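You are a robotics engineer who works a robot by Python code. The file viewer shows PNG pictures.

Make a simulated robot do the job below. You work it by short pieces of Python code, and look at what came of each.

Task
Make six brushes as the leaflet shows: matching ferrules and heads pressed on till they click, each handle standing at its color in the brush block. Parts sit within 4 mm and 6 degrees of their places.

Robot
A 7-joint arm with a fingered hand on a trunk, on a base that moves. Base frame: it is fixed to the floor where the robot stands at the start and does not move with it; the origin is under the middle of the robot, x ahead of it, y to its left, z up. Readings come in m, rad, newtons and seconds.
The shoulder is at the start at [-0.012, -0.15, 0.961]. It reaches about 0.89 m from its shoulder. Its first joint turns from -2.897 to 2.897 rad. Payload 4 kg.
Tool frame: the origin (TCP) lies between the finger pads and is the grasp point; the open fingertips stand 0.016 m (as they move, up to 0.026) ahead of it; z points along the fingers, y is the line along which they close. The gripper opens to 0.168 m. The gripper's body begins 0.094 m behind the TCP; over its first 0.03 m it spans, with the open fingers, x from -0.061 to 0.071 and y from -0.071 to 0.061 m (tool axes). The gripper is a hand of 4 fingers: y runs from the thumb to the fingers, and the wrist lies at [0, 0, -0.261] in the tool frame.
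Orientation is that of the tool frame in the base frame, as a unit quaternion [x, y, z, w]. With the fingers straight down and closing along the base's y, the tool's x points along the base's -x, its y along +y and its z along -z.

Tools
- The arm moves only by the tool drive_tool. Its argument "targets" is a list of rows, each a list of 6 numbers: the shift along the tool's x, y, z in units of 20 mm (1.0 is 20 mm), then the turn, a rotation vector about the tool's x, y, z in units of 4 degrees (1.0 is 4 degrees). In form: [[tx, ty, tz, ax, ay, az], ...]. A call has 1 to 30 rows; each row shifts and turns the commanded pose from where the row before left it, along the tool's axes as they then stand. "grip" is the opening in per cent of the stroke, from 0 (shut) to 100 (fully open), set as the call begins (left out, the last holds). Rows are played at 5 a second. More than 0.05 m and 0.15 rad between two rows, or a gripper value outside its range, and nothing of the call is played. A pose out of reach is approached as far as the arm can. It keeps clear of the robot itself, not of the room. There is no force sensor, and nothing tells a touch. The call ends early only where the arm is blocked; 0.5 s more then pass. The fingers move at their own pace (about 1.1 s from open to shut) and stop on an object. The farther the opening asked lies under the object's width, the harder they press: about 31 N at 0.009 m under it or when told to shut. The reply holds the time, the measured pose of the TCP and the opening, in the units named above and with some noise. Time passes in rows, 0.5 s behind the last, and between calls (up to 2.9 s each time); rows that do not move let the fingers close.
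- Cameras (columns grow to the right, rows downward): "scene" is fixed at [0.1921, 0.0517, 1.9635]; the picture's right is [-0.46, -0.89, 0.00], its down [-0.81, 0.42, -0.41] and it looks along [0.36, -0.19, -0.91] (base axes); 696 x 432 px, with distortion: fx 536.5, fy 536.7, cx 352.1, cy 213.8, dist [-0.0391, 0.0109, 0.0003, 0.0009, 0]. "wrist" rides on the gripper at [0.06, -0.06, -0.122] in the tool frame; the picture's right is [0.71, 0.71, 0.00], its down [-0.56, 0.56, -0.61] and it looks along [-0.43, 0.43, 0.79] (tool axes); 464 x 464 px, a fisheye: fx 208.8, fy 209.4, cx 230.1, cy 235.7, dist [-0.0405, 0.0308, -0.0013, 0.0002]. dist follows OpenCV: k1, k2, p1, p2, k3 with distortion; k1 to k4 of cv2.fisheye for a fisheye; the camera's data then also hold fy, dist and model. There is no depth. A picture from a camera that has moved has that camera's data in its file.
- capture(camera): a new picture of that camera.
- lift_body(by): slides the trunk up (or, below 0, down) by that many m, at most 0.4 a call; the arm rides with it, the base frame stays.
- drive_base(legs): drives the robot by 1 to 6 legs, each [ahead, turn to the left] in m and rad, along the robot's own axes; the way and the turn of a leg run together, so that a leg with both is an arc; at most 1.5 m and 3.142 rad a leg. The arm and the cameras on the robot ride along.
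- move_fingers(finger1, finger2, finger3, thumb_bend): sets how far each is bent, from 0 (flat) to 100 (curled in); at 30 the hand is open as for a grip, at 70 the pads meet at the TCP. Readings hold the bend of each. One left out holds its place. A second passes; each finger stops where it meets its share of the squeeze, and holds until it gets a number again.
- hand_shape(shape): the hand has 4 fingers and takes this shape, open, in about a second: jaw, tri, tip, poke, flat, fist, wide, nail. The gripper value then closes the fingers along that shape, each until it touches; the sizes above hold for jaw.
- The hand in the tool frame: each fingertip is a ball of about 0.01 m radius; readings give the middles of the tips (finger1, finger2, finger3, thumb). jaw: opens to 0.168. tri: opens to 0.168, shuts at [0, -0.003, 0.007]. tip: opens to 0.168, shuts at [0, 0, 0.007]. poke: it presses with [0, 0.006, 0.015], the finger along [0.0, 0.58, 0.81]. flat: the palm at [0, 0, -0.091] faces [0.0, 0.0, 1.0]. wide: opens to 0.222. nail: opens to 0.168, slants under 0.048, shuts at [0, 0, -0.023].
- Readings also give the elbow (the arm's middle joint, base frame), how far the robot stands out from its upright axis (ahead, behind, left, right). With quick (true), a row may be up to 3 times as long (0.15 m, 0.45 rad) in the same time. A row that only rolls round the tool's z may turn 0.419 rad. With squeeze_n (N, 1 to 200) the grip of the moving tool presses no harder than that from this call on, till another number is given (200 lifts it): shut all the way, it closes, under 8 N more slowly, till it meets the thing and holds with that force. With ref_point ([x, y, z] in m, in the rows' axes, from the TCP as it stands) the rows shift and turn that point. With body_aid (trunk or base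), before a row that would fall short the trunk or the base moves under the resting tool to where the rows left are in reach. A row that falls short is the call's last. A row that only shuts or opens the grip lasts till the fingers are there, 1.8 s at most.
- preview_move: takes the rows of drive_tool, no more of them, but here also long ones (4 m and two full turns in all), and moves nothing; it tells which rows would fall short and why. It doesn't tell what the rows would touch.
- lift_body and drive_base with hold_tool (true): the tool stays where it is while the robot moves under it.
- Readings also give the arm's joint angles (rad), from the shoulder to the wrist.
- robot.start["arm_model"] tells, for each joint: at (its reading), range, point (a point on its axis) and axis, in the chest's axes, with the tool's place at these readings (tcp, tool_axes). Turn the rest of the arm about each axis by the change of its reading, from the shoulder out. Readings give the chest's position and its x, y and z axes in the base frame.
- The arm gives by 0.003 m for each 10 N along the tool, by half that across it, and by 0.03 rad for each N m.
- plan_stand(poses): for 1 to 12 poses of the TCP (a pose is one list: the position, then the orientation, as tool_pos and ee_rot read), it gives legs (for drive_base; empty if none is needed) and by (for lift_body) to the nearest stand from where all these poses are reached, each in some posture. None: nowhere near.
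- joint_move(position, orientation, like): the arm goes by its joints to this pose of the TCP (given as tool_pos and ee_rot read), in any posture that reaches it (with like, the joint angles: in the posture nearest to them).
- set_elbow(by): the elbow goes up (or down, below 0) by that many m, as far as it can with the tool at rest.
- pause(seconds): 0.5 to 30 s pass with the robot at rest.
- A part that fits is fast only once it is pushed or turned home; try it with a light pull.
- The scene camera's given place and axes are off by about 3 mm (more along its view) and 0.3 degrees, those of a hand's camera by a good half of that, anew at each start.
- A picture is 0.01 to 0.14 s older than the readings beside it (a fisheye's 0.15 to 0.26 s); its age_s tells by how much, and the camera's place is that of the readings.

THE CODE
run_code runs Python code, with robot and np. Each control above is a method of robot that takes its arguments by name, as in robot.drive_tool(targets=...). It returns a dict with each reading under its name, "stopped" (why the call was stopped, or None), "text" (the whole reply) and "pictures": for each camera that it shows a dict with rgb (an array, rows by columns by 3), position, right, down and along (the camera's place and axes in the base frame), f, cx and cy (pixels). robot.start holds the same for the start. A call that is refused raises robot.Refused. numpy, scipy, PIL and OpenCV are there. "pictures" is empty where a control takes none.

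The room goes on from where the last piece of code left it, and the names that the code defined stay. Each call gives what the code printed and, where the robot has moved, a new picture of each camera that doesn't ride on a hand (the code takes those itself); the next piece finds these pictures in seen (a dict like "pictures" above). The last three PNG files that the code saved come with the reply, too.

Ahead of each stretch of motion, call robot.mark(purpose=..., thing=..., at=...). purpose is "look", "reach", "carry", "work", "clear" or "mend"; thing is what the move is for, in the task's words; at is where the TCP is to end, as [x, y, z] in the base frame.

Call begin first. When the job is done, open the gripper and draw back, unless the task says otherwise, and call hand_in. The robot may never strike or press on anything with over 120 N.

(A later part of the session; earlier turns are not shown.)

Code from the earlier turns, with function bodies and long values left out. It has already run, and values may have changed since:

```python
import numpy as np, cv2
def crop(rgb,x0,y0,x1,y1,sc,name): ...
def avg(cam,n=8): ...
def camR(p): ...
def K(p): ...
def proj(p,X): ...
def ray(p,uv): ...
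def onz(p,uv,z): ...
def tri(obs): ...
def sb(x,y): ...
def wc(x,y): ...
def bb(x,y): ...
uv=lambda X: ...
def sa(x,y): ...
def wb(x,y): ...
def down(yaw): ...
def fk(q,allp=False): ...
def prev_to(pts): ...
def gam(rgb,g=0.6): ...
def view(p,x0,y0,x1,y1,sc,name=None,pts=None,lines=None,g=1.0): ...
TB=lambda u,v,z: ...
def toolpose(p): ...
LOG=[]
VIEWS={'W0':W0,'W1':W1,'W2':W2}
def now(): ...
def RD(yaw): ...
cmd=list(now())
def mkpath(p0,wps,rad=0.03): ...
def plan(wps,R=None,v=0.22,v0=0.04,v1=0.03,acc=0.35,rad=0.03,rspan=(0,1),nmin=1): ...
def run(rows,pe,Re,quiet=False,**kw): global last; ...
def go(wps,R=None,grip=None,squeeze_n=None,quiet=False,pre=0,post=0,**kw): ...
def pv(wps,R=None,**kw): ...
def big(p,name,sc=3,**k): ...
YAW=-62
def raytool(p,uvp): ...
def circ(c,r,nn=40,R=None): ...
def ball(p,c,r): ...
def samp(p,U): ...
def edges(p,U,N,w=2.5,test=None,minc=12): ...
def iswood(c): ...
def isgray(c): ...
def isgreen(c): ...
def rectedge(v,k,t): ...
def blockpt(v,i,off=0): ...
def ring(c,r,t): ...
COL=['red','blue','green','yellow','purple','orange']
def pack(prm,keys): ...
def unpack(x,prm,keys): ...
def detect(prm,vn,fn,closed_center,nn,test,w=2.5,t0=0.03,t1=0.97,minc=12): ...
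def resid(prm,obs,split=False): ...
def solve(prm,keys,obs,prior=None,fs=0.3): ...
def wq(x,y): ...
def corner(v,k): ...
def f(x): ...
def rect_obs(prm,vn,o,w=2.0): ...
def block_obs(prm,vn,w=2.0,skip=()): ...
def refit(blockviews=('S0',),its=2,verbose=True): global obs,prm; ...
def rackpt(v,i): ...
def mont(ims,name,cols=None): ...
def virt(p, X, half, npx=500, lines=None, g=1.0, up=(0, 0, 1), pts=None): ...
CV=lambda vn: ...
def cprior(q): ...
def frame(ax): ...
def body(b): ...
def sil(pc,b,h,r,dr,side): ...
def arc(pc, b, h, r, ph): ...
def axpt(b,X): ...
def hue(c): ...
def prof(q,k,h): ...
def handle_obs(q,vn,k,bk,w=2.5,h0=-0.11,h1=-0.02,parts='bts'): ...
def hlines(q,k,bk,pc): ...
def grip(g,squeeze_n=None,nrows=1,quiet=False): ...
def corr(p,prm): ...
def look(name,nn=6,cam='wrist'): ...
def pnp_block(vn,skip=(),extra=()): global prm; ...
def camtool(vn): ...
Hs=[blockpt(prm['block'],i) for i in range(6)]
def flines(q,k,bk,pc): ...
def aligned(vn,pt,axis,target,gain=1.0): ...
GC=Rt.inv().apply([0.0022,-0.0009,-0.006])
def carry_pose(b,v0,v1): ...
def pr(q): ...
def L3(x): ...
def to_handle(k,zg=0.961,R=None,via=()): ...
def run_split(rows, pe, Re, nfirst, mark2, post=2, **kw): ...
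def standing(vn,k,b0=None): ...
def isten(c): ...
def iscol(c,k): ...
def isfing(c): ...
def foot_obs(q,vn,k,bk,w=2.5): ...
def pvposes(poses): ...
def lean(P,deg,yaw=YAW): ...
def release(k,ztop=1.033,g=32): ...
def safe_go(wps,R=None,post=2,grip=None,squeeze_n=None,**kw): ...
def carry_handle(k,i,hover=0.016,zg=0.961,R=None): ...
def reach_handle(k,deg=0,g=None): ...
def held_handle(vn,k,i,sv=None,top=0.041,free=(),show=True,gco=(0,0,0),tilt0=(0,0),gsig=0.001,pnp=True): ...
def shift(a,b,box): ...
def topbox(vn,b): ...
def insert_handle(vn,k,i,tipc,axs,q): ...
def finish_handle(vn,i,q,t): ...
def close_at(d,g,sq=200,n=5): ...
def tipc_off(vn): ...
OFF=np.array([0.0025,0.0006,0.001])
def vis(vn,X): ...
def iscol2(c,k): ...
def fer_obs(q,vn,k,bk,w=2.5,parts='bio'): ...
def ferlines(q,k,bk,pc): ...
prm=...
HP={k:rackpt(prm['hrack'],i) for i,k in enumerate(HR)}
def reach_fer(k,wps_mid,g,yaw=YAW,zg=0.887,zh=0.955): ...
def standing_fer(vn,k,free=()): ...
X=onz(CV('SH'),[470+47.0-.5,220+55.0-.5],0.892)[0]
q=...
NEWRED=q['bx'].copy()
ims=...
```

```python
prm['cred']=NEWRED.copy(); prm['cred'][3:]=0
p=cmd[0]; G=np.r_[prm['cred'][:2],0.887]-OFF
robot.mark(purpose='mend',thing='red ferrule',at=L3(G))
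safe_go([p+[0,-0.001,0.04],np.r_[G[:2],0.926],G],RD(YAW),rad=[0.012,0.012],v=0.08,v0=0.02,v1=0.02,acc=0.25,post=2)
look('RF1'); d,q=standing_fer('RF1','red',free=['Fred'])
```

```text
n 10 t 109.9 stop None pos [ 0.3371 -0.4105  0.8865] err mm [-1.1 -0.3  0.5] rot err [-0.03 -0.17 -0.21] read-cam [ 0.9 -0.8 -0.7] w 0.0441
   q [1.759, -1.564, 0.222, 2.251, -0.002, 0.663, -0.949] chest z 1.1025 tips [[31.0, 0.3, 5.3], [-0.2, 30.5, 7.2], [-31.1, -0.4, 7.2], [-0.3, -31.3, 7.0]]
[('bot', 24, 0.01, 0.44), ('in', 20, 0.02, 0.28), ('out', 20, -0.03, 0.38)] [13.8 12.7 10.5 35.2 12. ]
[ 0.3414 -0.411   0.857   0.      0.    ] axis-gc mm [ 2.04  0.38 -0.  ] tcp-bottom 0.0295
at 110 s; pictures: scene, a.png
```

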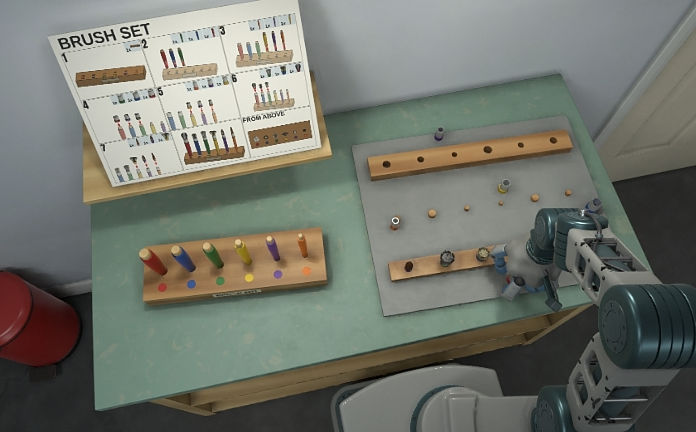

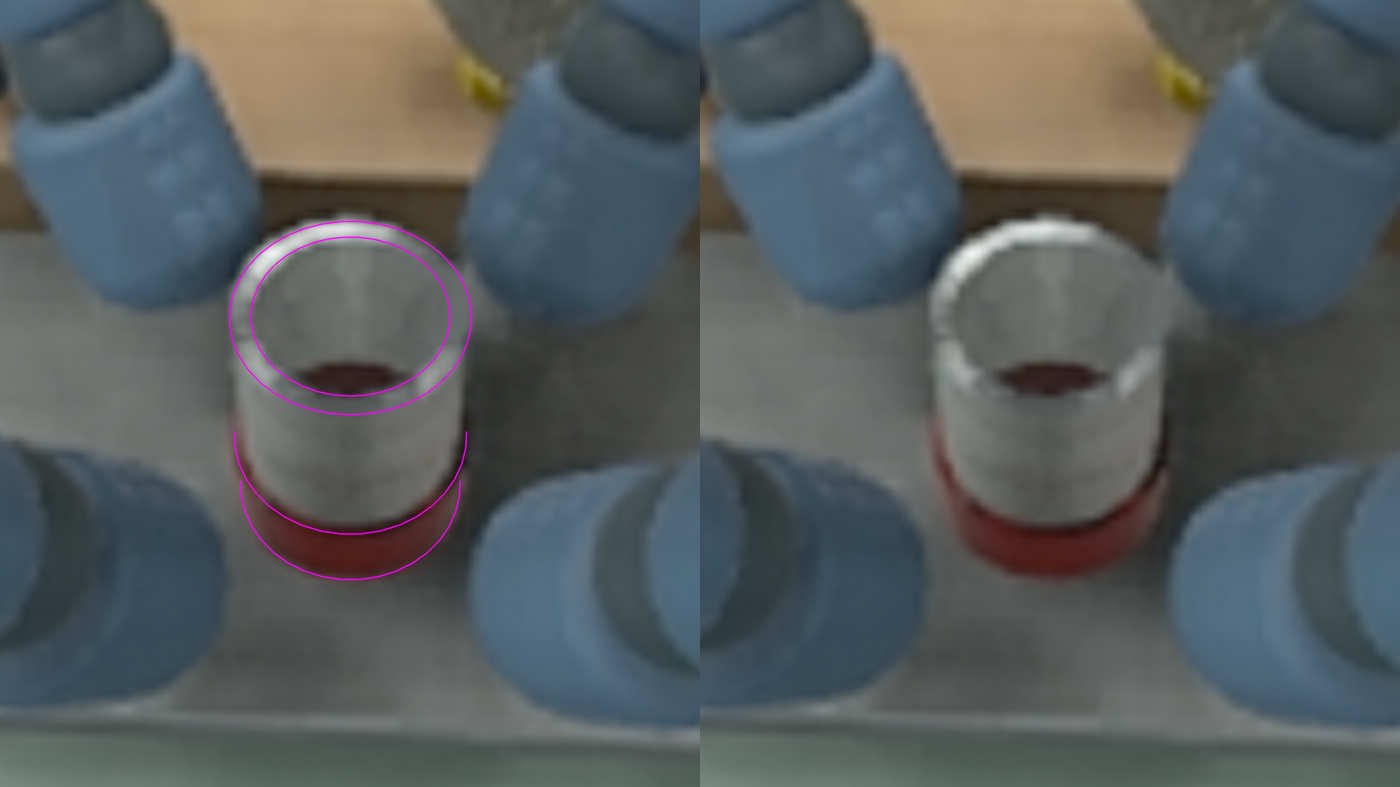

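```python
robot.mark(purpose='reach',thing='red ferrule',at=L3(cmd[0]+[0.0018,0.0003,0]))
r=close_at(np.array([0.0018,0.0003]),10)
look('RF2')
mont([virt(CV(v),q['bx'][:3]+[0,0,0.02],(0.04,0.045),600,None,0.7) for v in ('RF1','RF2')],'a.png')
def fit_standing_block(k,i,views,b0=None,show=None):
    # handle standing in the block: foot fixed near the hole, top free
    q=dict(prm); q['bx']=np.r_[Hs[i][:2],1.0055,0,0] if b0 is None else b0.copy()
    pr=lambda q:np.r_[(q['bx'][:2]-q['bx'][3:]*0.113-Hs[i][:2])/0.0006*0.5,(q['bx'][2]-1.0055)/0.003*0.3]
    for w in (3.5,2.5,2):
        ob=sum([handle_obs(q,v,k,'bx',w,h0=-0.105) for v in views],[])
        q,sd=solve(q,['bx'],ob,pr)
    print(k,'top-hole mm',((q['bx'][:3]-Hs[i])*1e3).round(2),'z',q['bx'][2].round(4),'tilt',np.degrees(q['bx'][3:]).round(2),'sd',(sd['bx'][:3]*1e3).round(2),[(o['name'][0],o['name'][2],len(o['t'])) for o in ob])
    return q['bx']
TOP={}
for i,k in enumerate(COL): TOP[k]=fit_standing_block(k,i,['SH'])
ims=[]
for i,k in enumerate(COL):
    q_=dict(prm); q_['bx']=TOP[k]; ims.append(virt(CV('SH'),TOP[k][:3]-[0,0,0.055],(0.025,0.055),300,hlines(q_,k,'bx',CV('SH')),0.8))
mont(ims,'b.png')
```

```text
n 5 t 111.4 stop None pos [ 0.3403 -0.4098  0.886 ] err mm [0.3 0.1 0. ] rot err [-0.07 -0.2  -0.17] read-cam [ 0.7 -1.8  0.3] w 0.0237
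   q [1.756, -1.562, 0.225, 2.248, 0.0, 0.663, -0.946] chest z 1.1025 tips [[19.7, -0.5, 4.6], [0.3, 19.1, 7.0], [-17.7, 0.2, 6.7], [0.2, -18.0, 5.0]]
bend [66.0, 66.0, 66.0, 65.0]
red top-hole mm [  0.55   0.19 110.48] z 1.003 tilt [0.34 0.02] sd [0.35 0.15 0.62] [('SH', 'body', 39), ('SH', 'body', 39), ('SH', 'top', 12), ('SH', 'sh', 12)]
blue top-hole mm [ -0.    -0.09 112.05] z 1.0046 tilt [ 0.03 -0.1 ] sd [0.36 0.14 0.7 ] [('SH', 'body', 13), ('SH', 'body', 38), ('SH', 'sh', 12)]
green top-hole mm [ -0.61  -0.29 111.87] z 1.0044 tilt [-0.26 -0.28] sd [0.52 0.14 1.  ] [('SH', 'body', 4), ('SH', 'body', 25), ('SH', 'sh', 6)]
yellow top-hole mm [ -1.09   0.26 113.75] z 1.0063 tilt [-0.57  0.06] sd [1.11 0.25 2.25] [('SH', 'body', 37), ('SH', 'body', 40), ('SH', 'sh', 10)]
purple top-hole mm [  0.48  -0.33 111.09] z 1.0036 tilt [ 0.29 -0.1 ] sd [1.09 0.11 0.98] [('SH', 'body', 37), ('SH', 'ten', 3), ('SH', 'body', 38)]
orange top-hole mm [ -4.89   0.94 115.79] z 1.0083 tilt [-2.55  0.42] sd [0.38 0.11 0.81] [('SH', 'body', 40), ('SH', 'body', 39), ('SH', 'sh', 5)]
at 111 s; pictures: scene, a.png, b.png
```

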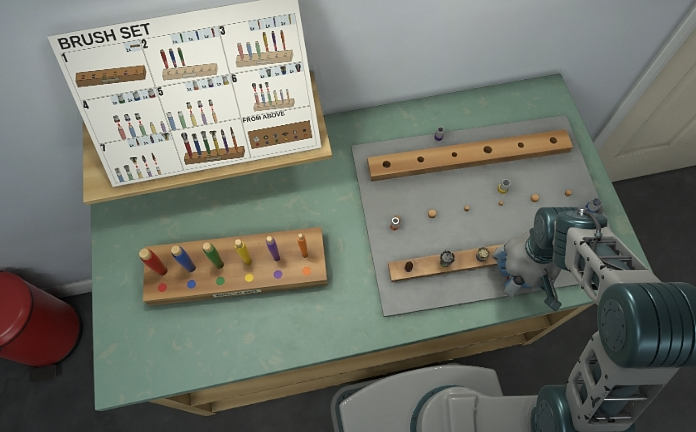

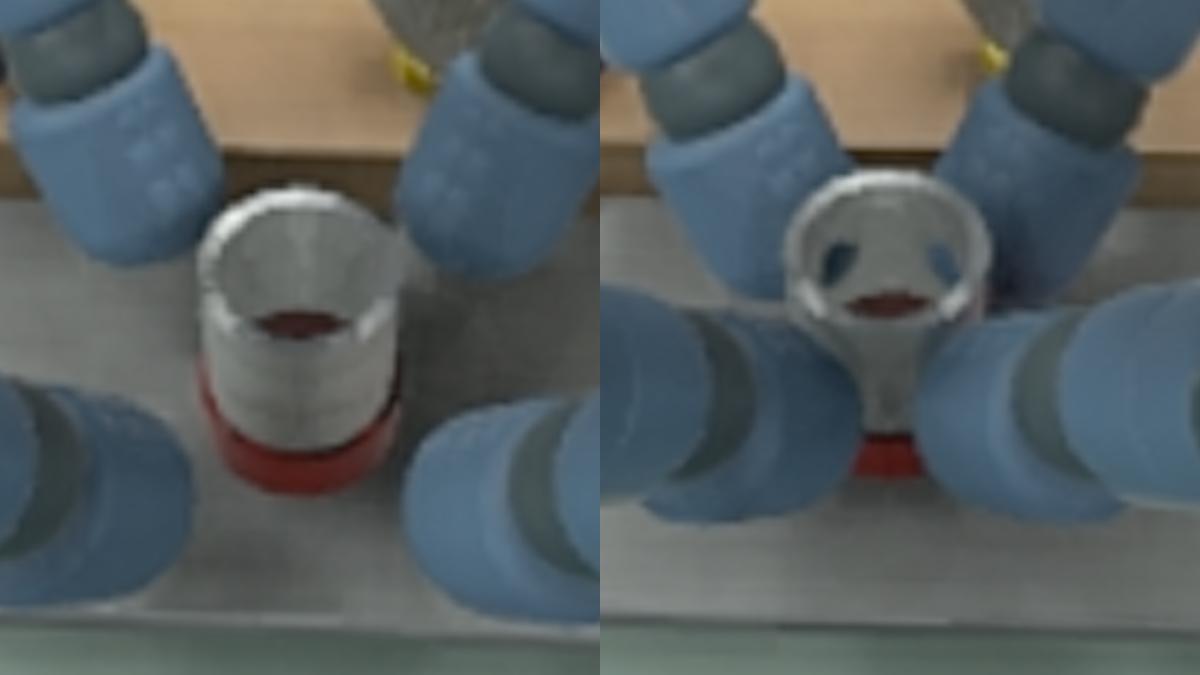

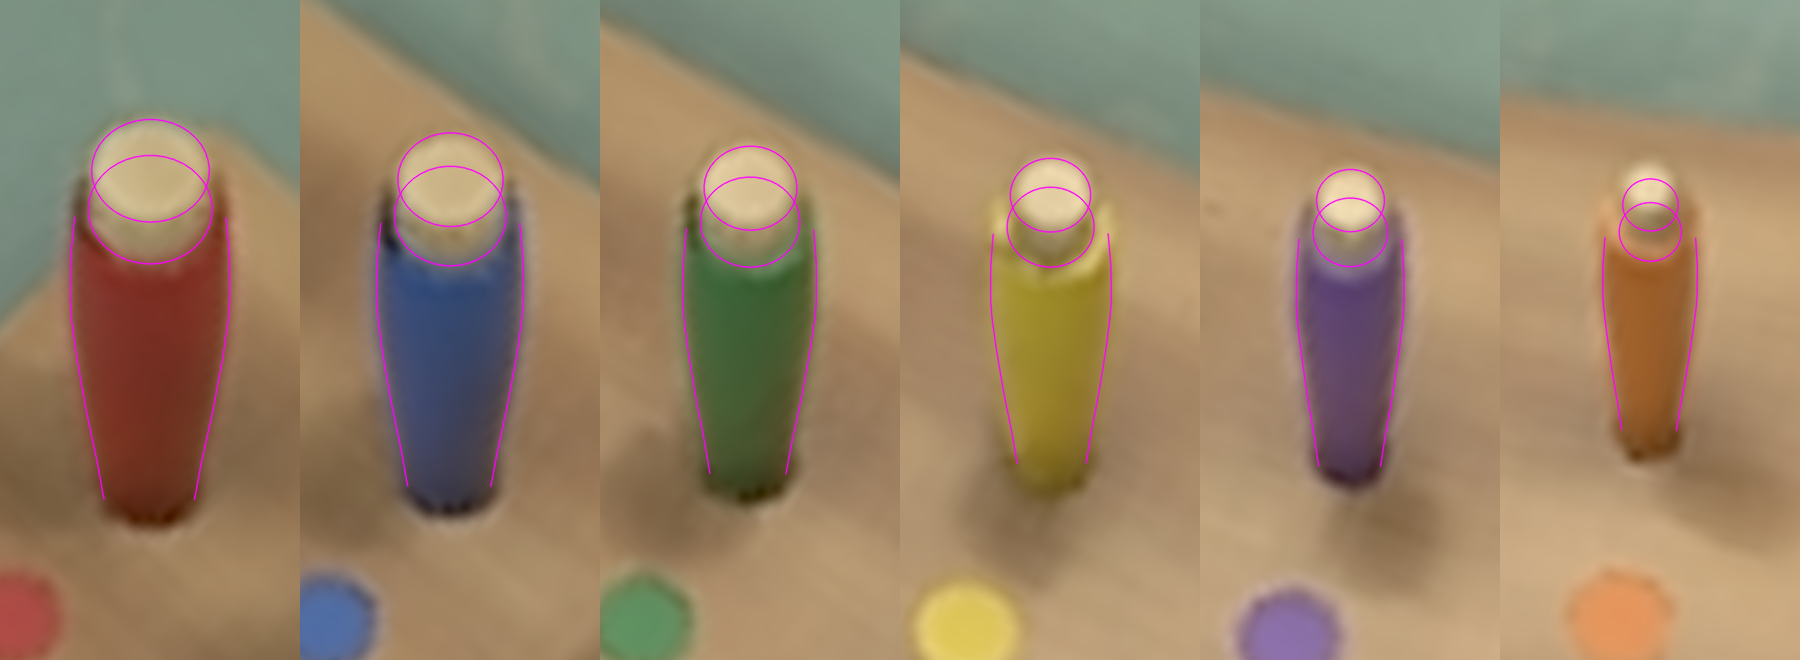

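```python
ZTOP=1.004
def carry_fer(k,i,hover=0.018,hb=0.028,mid=None):
    p=cmd[0]; G=np.r_[Hs[i][:2],ZTOP+hover+hb]-OFF-[0,0.001,0]
    robot.mark(purpose='carry',thing=k+' ferrule',at=L3(G-[0,0,hover+0.013]))
    dirv=(G-p)*[1,1,0]; L=np.linalg.norm(dirv); dirv/=L
    m=np.r_[(p+dirv*min(0.2,L*0.45))[:2],1.065] if mid is None else mid
    wps=[p+[0,0,0.085],m,G+[0,0,0.022],G]
    return safe_go(wps,RD(YAW),rad=[0.04,0.08,0.018],acc=0.25,v0=0.03,v=0.22,v1=0.015,post=3)
carry_fer('red',0)
look('RF3',10); pnp_block('RF3',skip=tuple(range(6)))
big(CV('RF3'),'a.png',g=0.8)
q_=dict(prm); q_['bx']=np.r_[Hs[0][:2],ZTOP,0,0]
mont([virt(CV('RF3'),Hs[0]+[0,0,0.125],(0.03,0.045),700,L,0.7) for L in (hlines(q_,'red','bx',CV('RF3')),None)],'b.png')
```

```text
n 26 t 116.9 stop None pos [0.6856 0.2446 1.0508] err mm [ 1.3 -0.5  1.8] rot err [-0.18 -0.2  -0.24] read-cam [ 0.5 -0.6 -1.6] w 0.0236
   q [-0.564, -0.403, 0.833, 0.656, -0.047, 1.649, 0.26] chest z 1.1024 tips [[18.6, 0.9, 4.6], [-0.2, 19.0, 4.9], [-17.5, -0.5, 5.2], [0.2, -18.0, 5.0]]
pnp RF3 dt mm [-0.55  3.17 -1.53] dr deg [-0.07  0.02  0.03] n 9 mad 0.131
at 117 s; pictures: scene, a.png, b.png
```

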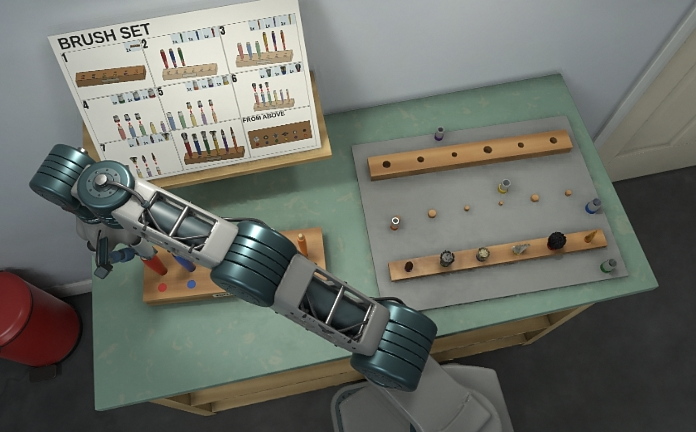

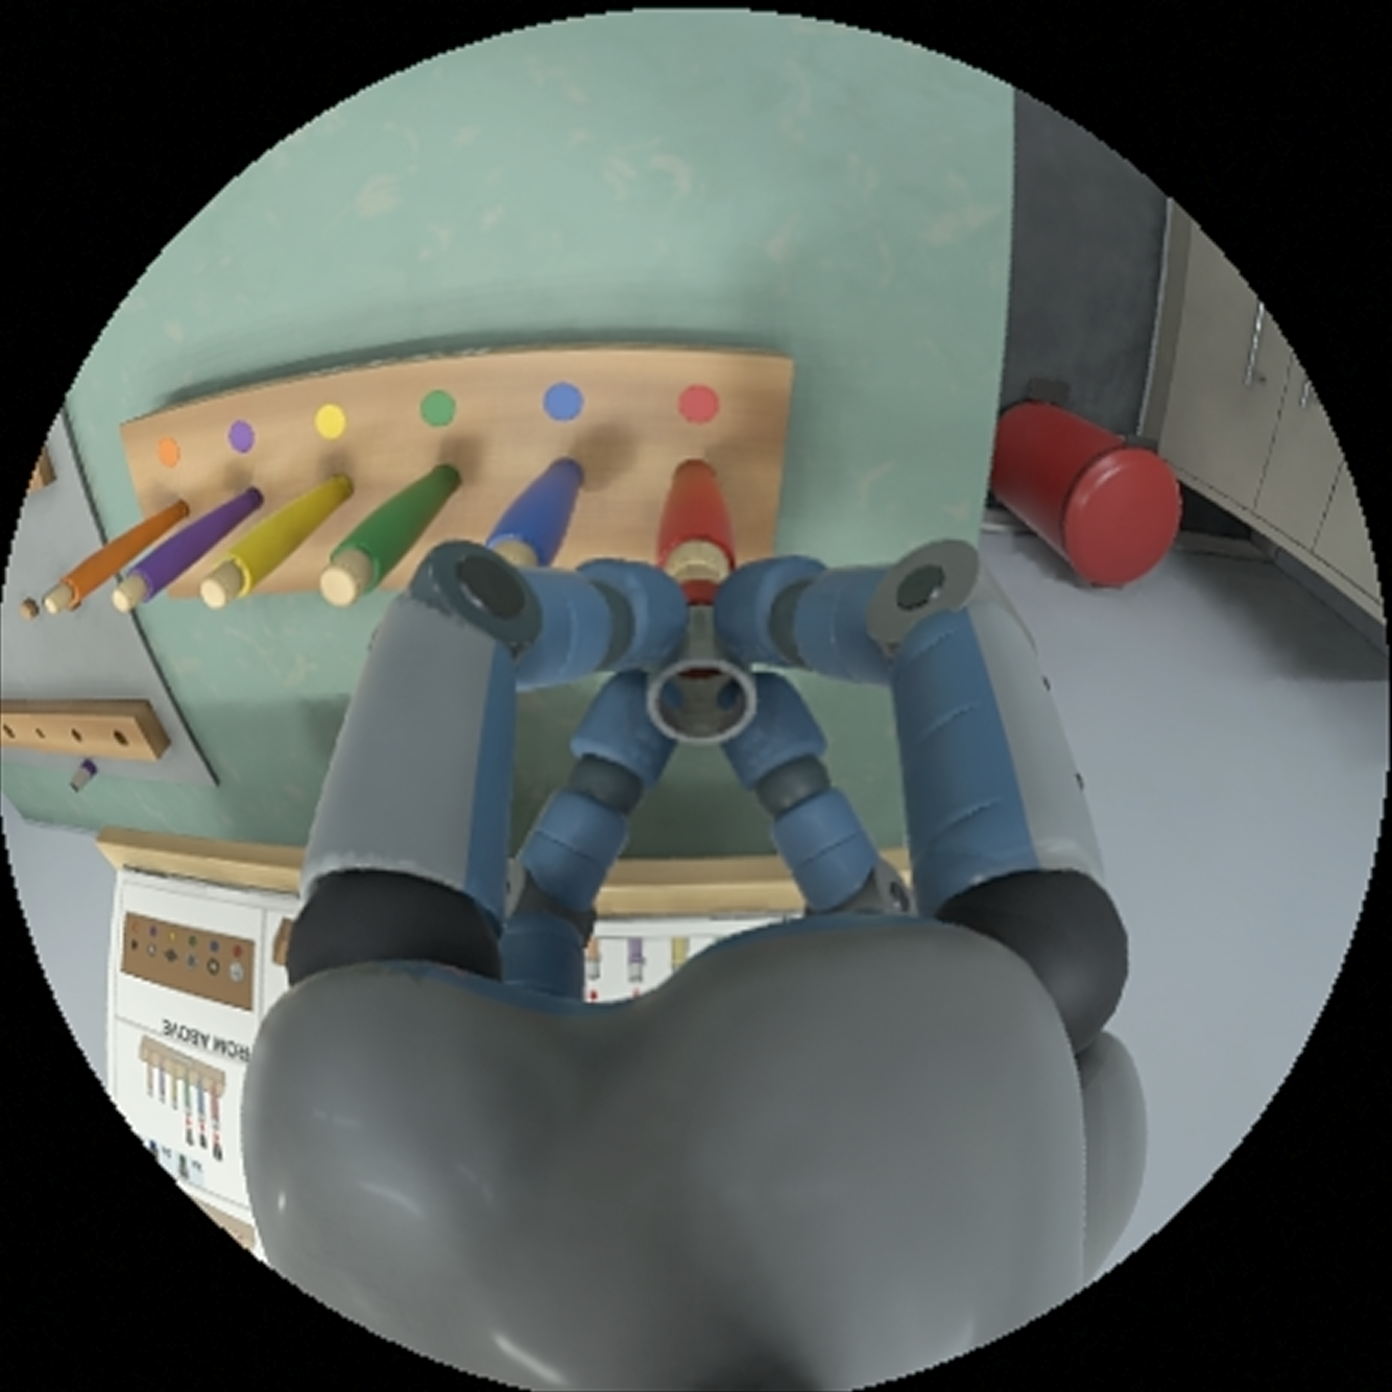

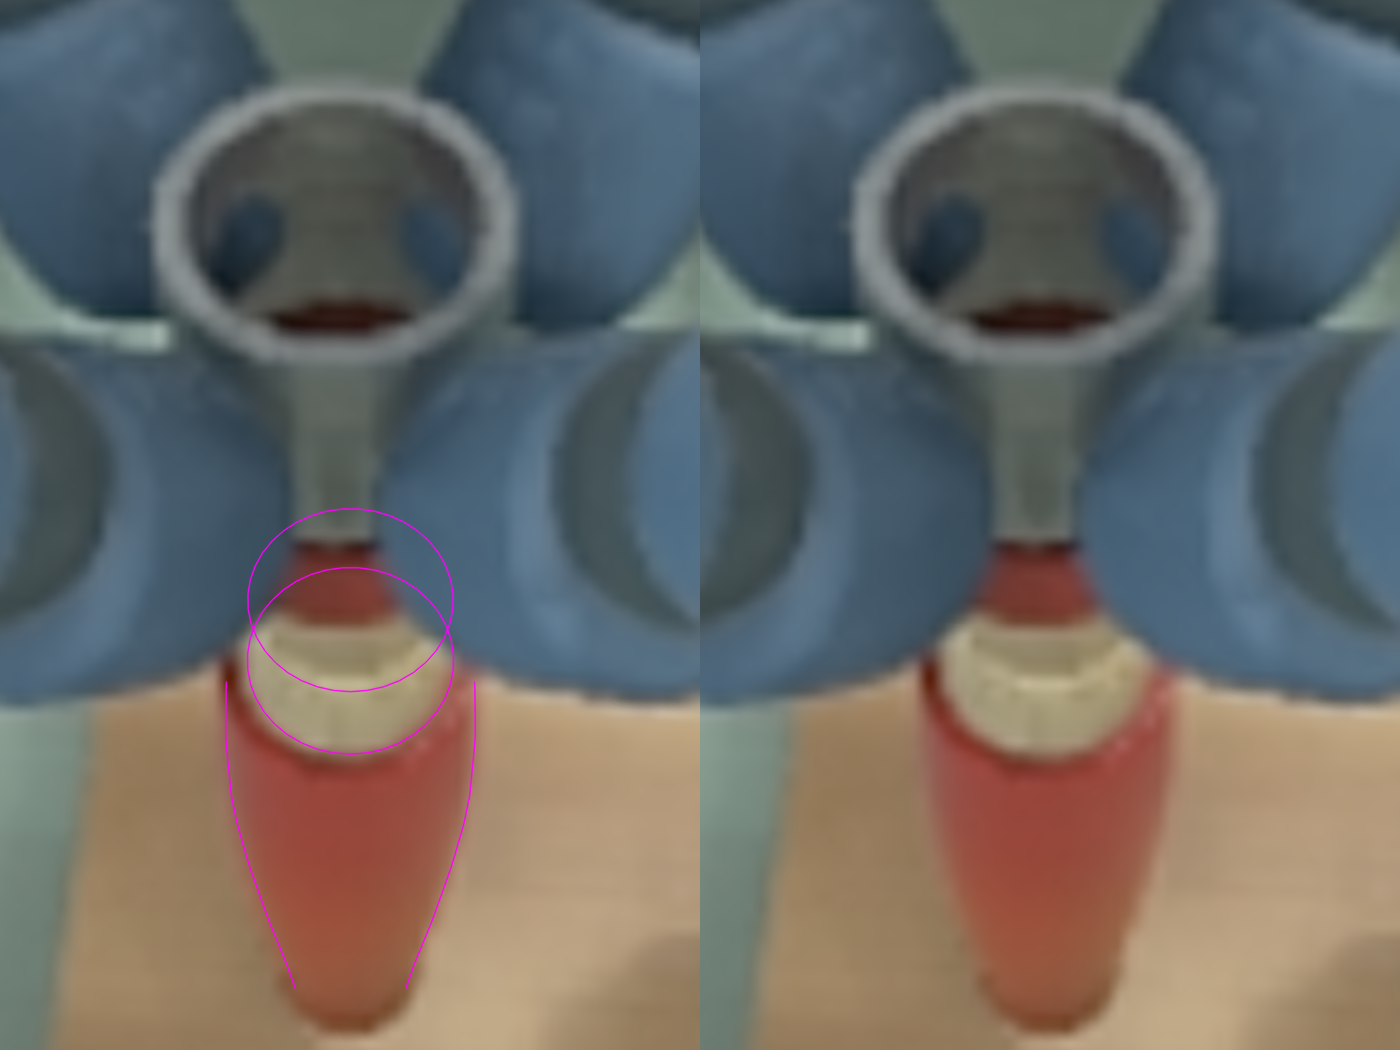

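```python
def fer_obs2(q,vn,k,bk,w=2.5,span=0.9):
    out=[]; pc=corr(VIEWS[vn],q); cen=lambda q,X: axpt(q[bk],X); Fk='F'+k
    def add(fn,nn,test,name,w_,t0=0.03,t1=0.97,minc=6):
        o=detect(q,vn,fn,cen,nn,test,w_,t0,t1,minc); o['name']=(vn,k,name)
        if len(o['t'])>=3: out.append(o)
    add(lambda q,t: arc(pc,q[bk],0.0004,q[Fk][0],(t-.5)*span),14,lambda ci,co: iscol2(ci,k)&~isfing(co)&~isfing(ci)&(~iscol2(co,k)|(k=='yellow')|(k=='orange')),'bot',min(w,2.5))
    add(lambda q,t: arc(pc,q[bk],q[Fk][4],q[Fk][1],(t-.5)*span),14,lambda ci,co: iscol2(co,k)&(hue(ci)[:,1]<0.25)&~isfing(co),'band',min(w,2.5))
    add(lambda q,t: arc(pc,q[bk],q[Fk][3],q[Fk][2],t*2*np.pi),36,lambda ci,co: (co.sum(1)>ci.sum(1)+15)&(hue(co)[:,1]<0.2),'in',w,0,35/36)
    add(lambda q,t: arc(pc,q[bk],q[Fk][3],q[Fk][1],t*2*np.pi),36,lambda ci,co: ((ci.sum(1)>co.sum(1)+20)|isfing(co))&(hue(ci)[:,1]<0.2),'out',w,0,35/36)
    return out
def ferlines(q,k,bk,pc):
    b=q[bk]; F=q['F'+k]; a=np.linspace(0,2*np.pi,40); a2=np.linspace(-np.pi/2,np.pi/2,20)
    return [arc(pc,b,0.0004,F[0],a2),arc(pc,b,F[4],F[1],a2),arc(pc,b,F[3],F[1],a),arc(pc,b,F[3],F[2],a)]
# calibrate shape on the standing picture
q=dict(prm); q['bx']=np.array([0.3414,-0.411,0.857,0,0]); q['Fred']=np.array([13.8,12.6,10.4,35.2,11.5])*1e-3; F0=q['Fred'].copy()
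for w in (2,2):
    ob=fer_obs2(q,'RF1','red','bx',w,span=2.6); q,sd=solve(q,['bx','Fred'],ob,lambda q:np.r_[q['bx'][3:]/0.001,(q['bx'][2]-0.857)/0.0005,(q['Fred']-F0)/0.001*0.3])
print(q['bx'],q['Fred']*1e3,[(o['name'][2],len(o['t'])) for o in ob]); Fred=q['Fred'].copy()
for i,k in enumerate(COL): prm['F'+k]=Fred-np.array([1,1,1,0,0])*0.001*i
def held_fer(vn,k,i,hb=0.028,tsig=0.02,gsig=0.0007,free=()):
    Pt,Rt=camtool(vn); gc=Pt+Rt.apply(GC+tipc_off(vn)*0.7); ax=-Rt.apply([0,0,1.]); F0=prm['F'+k]
    q=dict(prm); q['bx']=np.r_[gc-ax*(hb-0.006),ax[:2]]
    pr=lambda q:np.r_[(q['bx'][3:]-ax[:2])/tsig*0.5,(axpt(q['bx'],gc[None])[0]-gc)[:2]/gsig*0.5,(q['F'+k]-F0)/0.0002*0.5]
    # coarse search on the ring
    best=None
    for dz in np.arange(-0.005,0.0051,0.001):
        qq=dict(q); qq['bx']=q['bx']+[0,0,dz,0,0]; ob=fer_obs2(qq,vn,k,'bx',1.5)
        sc=sum(np.exp(-r**2).sum() for r in resid(qq,ob,True)) if ob else 0
        if best is None or sc>best[0]: best=(sc,qq)
    q=best[1]
    for w in (2,1.7,1.5):
        ob=fer_obs2(q,vn,k,'bx',w); q,sd=solve(q,['bx','F'+k],ob,pr)
    print([(o_['name'][2],len(o_['t']),round(float(np.median(r)),2),round(float(np.std(r)),2)) for o_,r in zip(ob,resid(q,ob,True))],(q['F'+k]*1e3).round(1))
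    print('ferrule tilt',np.degrees(q['bx'][3:]).round(2),'sd',np.degrees(sd['bx'][3:]).round(2),'tcp-bottom',((Pt[2]-q['bx'][2])*1e3).round(1),'axis-gc',((axpt(q['bx'],gc[None])[0]-gc)*1e3).round(2),'true-cmd',((Pt-VIEWS[vn]['cmd'][0])*1e3).round(2))
    return q
def fit_standing_block(k,i,views,b0=None,zsig=0.003,verbose=True):
    q=dict(prm); q['bx']=np.r_[Hs[i][:2],ZTOP,0,0] if b0 is None else b0.copy()
    pr=lambda q:np.r_[(q['bx'][:2]-q['bx'][3:]*0.113-Hs[i][:2])/0.0006*0.5,(q['bx'][2]-ZTOP)/zsig*0.5]
    for w in (2.5,2,2):
        ob=sum([handle_obs(q,v,k,'bx',w,h0=-0.105) for v in views],[])
        q,sd=solve(q,['bx'],ob,pr)
    if verbose: print(k,'top-hole mm',((q['bx'][:3]-Hs[i])*1e3).round(2),'z',q['bx'][2].round(4),'tilt',np.degrees(q['bx'][3:]).round(2),'sd',(sd['bx'][:3]*1e3).round(2),[(o['name'][0],o['name'][2],len(o['t'])) for o in ob])
    return q['bx']
for i,k in enumerate(COL): TOP[k]=fit_standing_block(k,i,['SH','RF3'])
qf=held_fer('RF3','red',0)
bh=fit_standing_block('red',0,['RF3'],zsig=0.0003)
print('bottom - top mm',((qf['bx'][:3]-bh[:3])*1e3).round(2))
q_=dict(prm); q_['bx']=bh
mont([virt(CV('RF3'),Hs[0]+[0,0,0.125],(0.03,0.045),700,hlines(q_,'red','bx',CV('RF3'))+ferlines(qf,'red','bx',CV('RF3')),0.7)],'a.png')
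```

```text
[ 0.3417 -0.4111  0.857  -0.      0.    ] [14.1349 12.7526 10.4666 34.8106 11.6103] [('bot', 14), ('band', 14), ('in', 23), ('out', 25)]
red top-hole mm [  0.49   0.08 110.47] z 1.003 tilt [ 0.38 -0.04] sd [0.11 0.05 0.21] [('SH', 'body', 39), ('SH', 'body', 39), ('SH', 'top', 12), ('SH', 'sh', 11), ('RF3', 'body', 21), ('RF3', 'body', 34), ('RF3', 'ten', 5), ('RF3', 'sh', 12)]
blue top-hole mm [  0.16   0.2  110.78] z 1.0033 tilt [0.19 0.19] sd [0.08 0.07 0.16] [('SH', 'body', 13), ('SH', 'body', 38), ('SH', 'sh', 12), ('RF3', 'body', 16), ('RF3', 'body', 3), ('RF3', 'sh', 9)]
green top-hole mm [  0.3   -0.06 110.65] z 1.0032 tilt [ 0.21 -0.15] sd [0.06 0.09 0.11] [('SH', 'body', 5), ('SH', 'body', 25), ('SH', 'sh', 6), ('RF3', 'body', 24), ('RF3', 'body', 4), ('RF3', 'top', 9), ('RF3', 'sh', 8)]
yellow top-hole mm [  0.48   0.27 111.19] z 1.0038 tilt [-0.06  0.12] sd [0.11 0.2  0.2 ] [('SH', 'body', 37), ('SH', 'body', 40), ('SH', 'sh', 10), ('RF3', 'body', 40), ('RF3', 'body', 40), ('RF3', 'ten', 4), ('RF3', 'top', 8), ('RF3', 'sh', 11)]
purple top-hole mm [  0.38  -0.42 111.51] z 1.0041 tilt [ 0.1  -0.18] sd [0.06 0.1  0.09] [('SH', 'body', 37), ('SH', 'ten', 3), ('SH', 'body', 38), ('RF3', 'body', 35), ('RF3', 'ten', 5), ('RF3', 'body', 40), ('RF3', 'ten', 5), ('RF3', 'top', 12), ('RF3', 'sh', 10)]
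orange top-hole mm [ -0.17  -0.1  111.3 ] z 1.0039 tilt [ 0.02 -0.17] sd [0.09 0.13 0.11] [('SH', 'body', 40), ('SH', 'body', 39), ('SH', 'sh', 5), ('RF3', 'body', 40), ('RF3', 'ten', 5), ('RF3', 'body', 28), ('RF3', 'top', 12), ('RF3', 'sh', 11)]
[('bot', 11, 0.05, 0.16), ('band', 7, 0.05, 0.03), ('in', 36, 0.01, 0.17), ('out', 35, 0.06, 0.2)] [14.1 12.5 10.4 34.8 11.6]
ferrule tilt [0.85 0.27] sd [0.18 0.22] tcp-bottom 25.6 axis-gc [ 0.76  0.07 -0.01] true-cmd [0.78 2.53 0.24]
red top-hole mm [  0.07   0.16 111.4 ] z 1.004 tilt [ 0.14 -0.02] sd [0.1  0.08 0.11] [('RF3', 'body', 22), ('RF3', 'body', 35), ('RF3', 'ten', 5), ('RF3', 'sh', 12)]
bottom - top mm [ 1.02  0.35 19.72]
at 117 s; pictures: a.png
```

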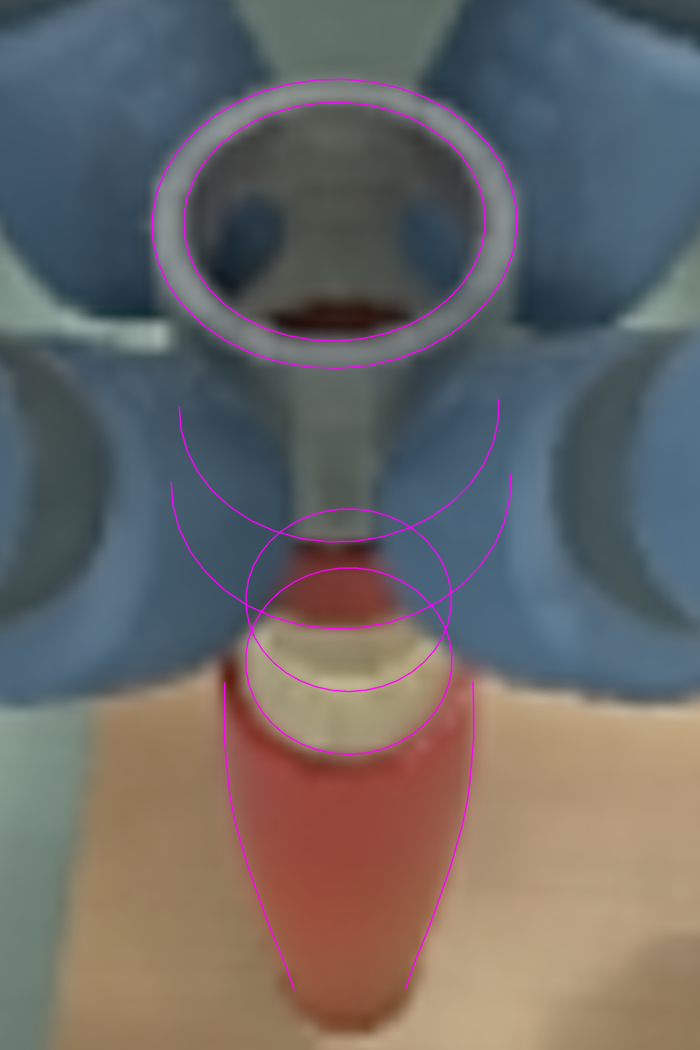

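```python
ZTOP=1.0037
def fer_state(vn,k,i,v0,qf,show=True,fitted=True):
    pnp_block(vn,skip=tuple(range(6)))
    q=held_fer(vn,k,i,hb=0.026) if fitted else None
    b=carry_pose(qf['bx'],v0,vn)
    top=np.r_[TOP[k][:2],ZTOP]
    print('rigid: bottom-top',((b[:3]-top)*1e3).round(2),' refit:',((q['bx'][:3]-top)*1e3).round(2) if fitted else '')
    if show:
        q_=dict(prm); q_['bx']=np.r_[top,0,0]; qq=dict(qf); qq['bx']=b
        mont([virt(CV(vn),Hs[i]+[0,0,0.11],(0.028,0.042),600,L,0.7) for L in (hlines(q_,k,'bx',CV(vn))+ferlines(qq,k,'bx',CV(vn)),None)],'a.png')
    return b[:3]-top,q
TOP={k:np.r_[Hs[i][:2]+[0.0002,0],ZTOP,0,0] for i,k in enumerate(COL)}
p=cmd[0]+[-0.0006,-0.0004,0]
go([p-[0,0,0.004],p-[0,0,0.0168]],v=0.04,v0=0.02,v1=0.01,rad=0.002,post=2)
look('RF4',10); e,q=fer_state('RF4','red',0,'RF3',qf)
```

```text
n 5 t 118.1 stop None pos [0.6844 0.2438 1.0331] err mm [ 0.8 -0.9  0.9] rot err [ 0.04 -0.21 -0.19] read-cam [ 1.  -0.3  0.6] w 0.0236
   q [-0.499, -0.476, 0.843, 0.696, -0.115, 1.6, 0.337] chest z 1.1024 tips [[18.6, 0.9, 4.6], [-0.2, 19.0, 4.9], [-17.5, -0.5, 5.2], [0.2, -18.0, 5.0]]
pnp RF4 dt mm [ 0.29  3.53 -0.03] dr deg [-0.14 -0.01  0.06] n 9 mad 0.127
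[('bot', 12, 0.04, 0.15), ('band', 7, 0.04, 0.03), ('in', 36, 0.03, 0.22), ('out', 33, 0.06, 0.2)] [14.1 12.5 10.4 34.8 11.6]
ferrule tilt [0.76 0.14] sd [0.18 0.22] tcp-bottom 25.7 axis-gc [ 0.81  0.03 -0.01] true-cmd [1.14 2.45 0.92]
rigid: bottom-top [0.67 0.1  3.86]  refit: [0.73 0.05 3.74]
at 118 s; pictures: scene, a.png
```

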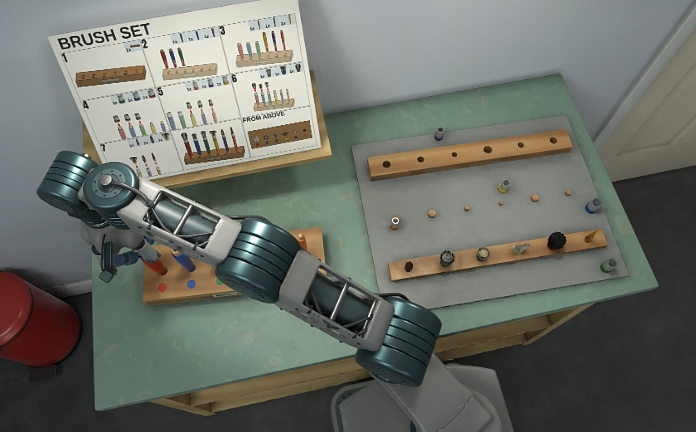

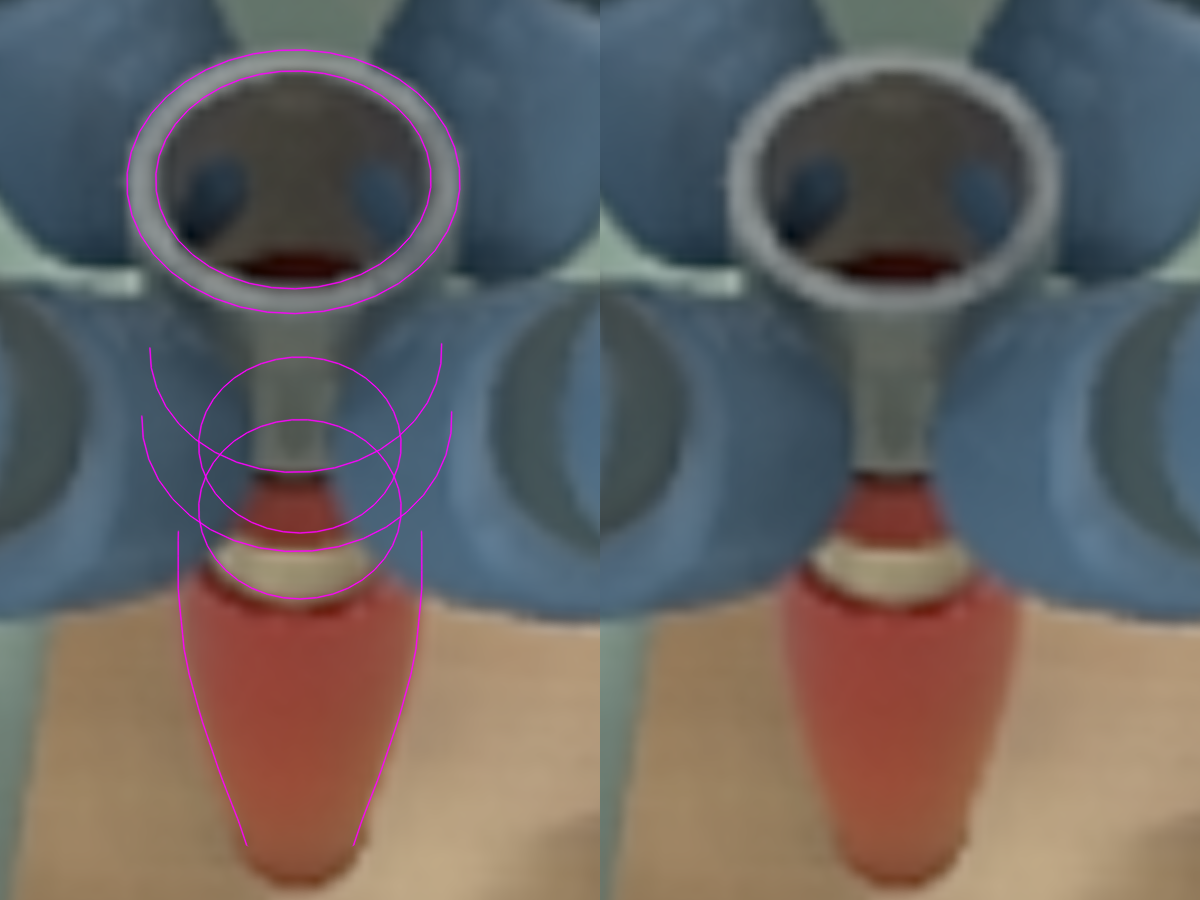

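```python
p=cmd[0]+[-0.0005,0.0,0]
go([p-[0,0,0.0015],p-[0,0,0.011]],v=0.02,v0=0.01,v1=0.01,rad=0.001,post=2)
look('RF5',10); e,q=fer_state('RF5','red',0,'RF3',qf)
```

```text
n 5 t 119.5 stop None pos [0.6828 0.2449 1.0224] err mm [-0.3  0.2  1.2] rot err [-0.17 -0.14 -0.11] read-cam [ 2.2 -0.8  1.6] w 0.0236
   q [-0.433, -0.557, 0.88, 0.667, -0.161, 1.592, 0.396] chest z 1.1024 tips [[18.6, 0.9, 4.6], [-0.2, 19.0, 4.9], [-17.5, -0.5, 5.2], [0.2, -18.0, 5.0]]
pnp RF5 dt mm [ 0.06  2.22 -0.61] dr deg [-0.12 -0.22 -0.07] n 9 mad 0.126
[('band', 7, 0.07, 0.04), ('in', 36, 0.03, 0.21), ('out', 34, 0.05, 0.19)] [14.1 12.5 10.3 34.8 11.7]
ferrule tilt [0.61 0.21] sd [0.2  0.25] tcp-bottom 25.5 axis-gc [ 0.72  0.08 -0.01] true-cmd [0.19 2.05 0.93]
rigid: bottom-top [-0.71 -0.38 -7.12]  refit: [-0.74 -0.34 -7.11]
at 120 s; pictures: scene, a.png
```

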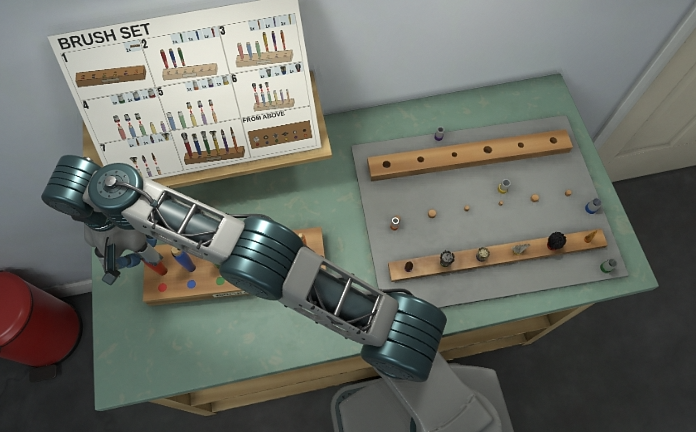

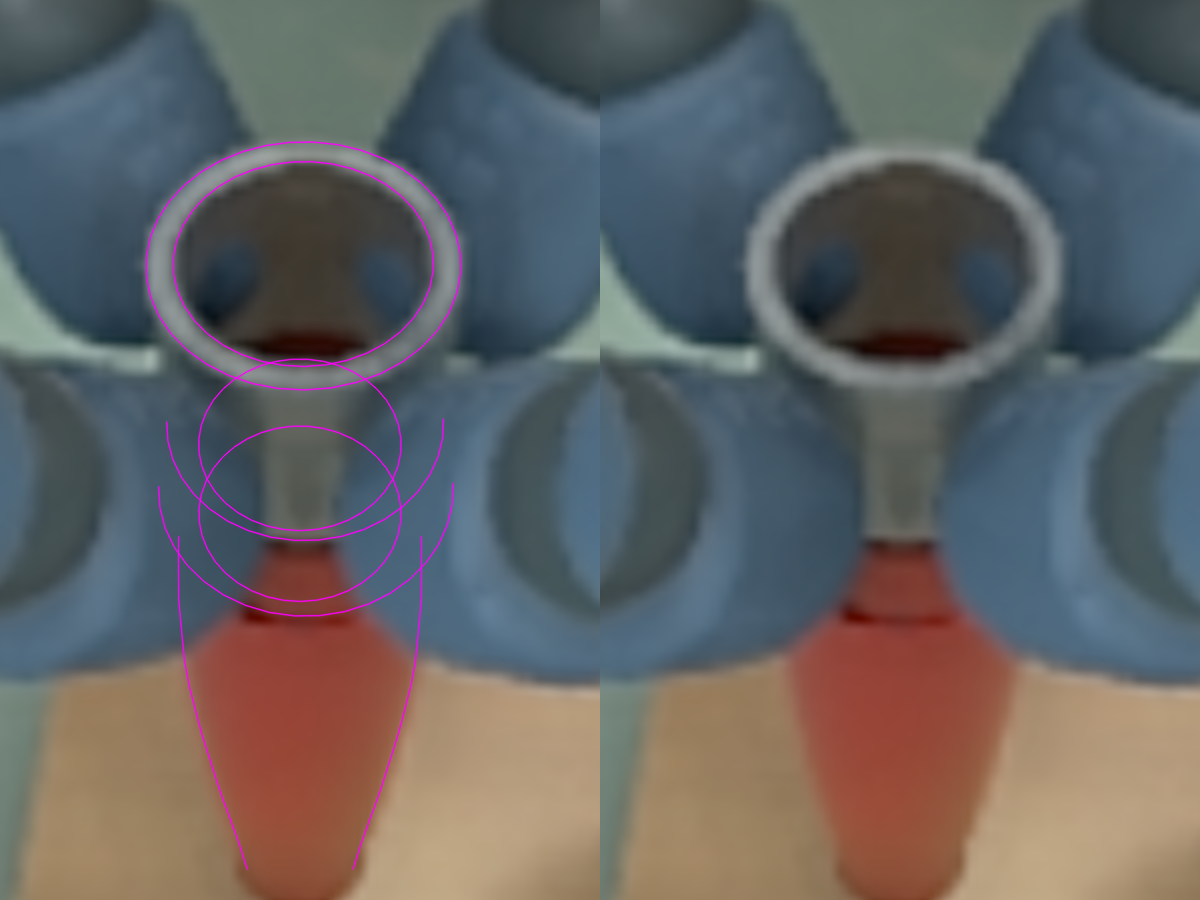

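```python
robot.mark(purpose='work',thing='red ferrule',at=L3(cmd[0]-[0,0,0.006]))
z5=cmd[0][2]
go([cmd[0]+[0.0004,0.0002,-0.0095]],v=0.015,v0=0.01,v1=0.01,grip=6.5,post=1)
look('RF6',10); e,q=fer_state('RF6','red',0,'RF3',qf)
```

```text
n 5 t 121.1 stop None pos [0.6825 0.2438 1.0151] err mm [-1.  -1.1  3.4] rot err [ 0.08 -0.32 -0.11] read-cam [ 2.2 -0.  -0.2] w 0.0239
   q [-0.379, -0.618, 0.916, 0.628, -0.192, 1.592, 0.435] chest z 1.1025 tips [[18.6, 0.9, 4.6], [-0.4, 17.5, 5.3], [-17.5, -0.5, 5.2], [0.2, -18.0, 5.0]]
pnp RF6 dt mm [ 1.34  2.47 -0.1 ] dr deg [-0.13 -0.06  0.01] n 9 mad 0.123
[('band', 7, 0.07, 0.07), ('in', 36, 0.01, 0.17), ('out', 35, 0.04, 0.31)] [14.1 12.5 10.4 34.8 11.7]
ferrule tilt [-0.01 -0.19] sd [0.23 0.28] tcp-bottom 24.8 axis-gc [0.77 0.21 0.  ] true-cmd [0.45 1.14 3.46]
rigid: bottom-top [ -0.05  -0.99 -14.09]  refit: [ -0.28  -1.01 -13.35]
at 121 s; pictures: scene, a.png
```

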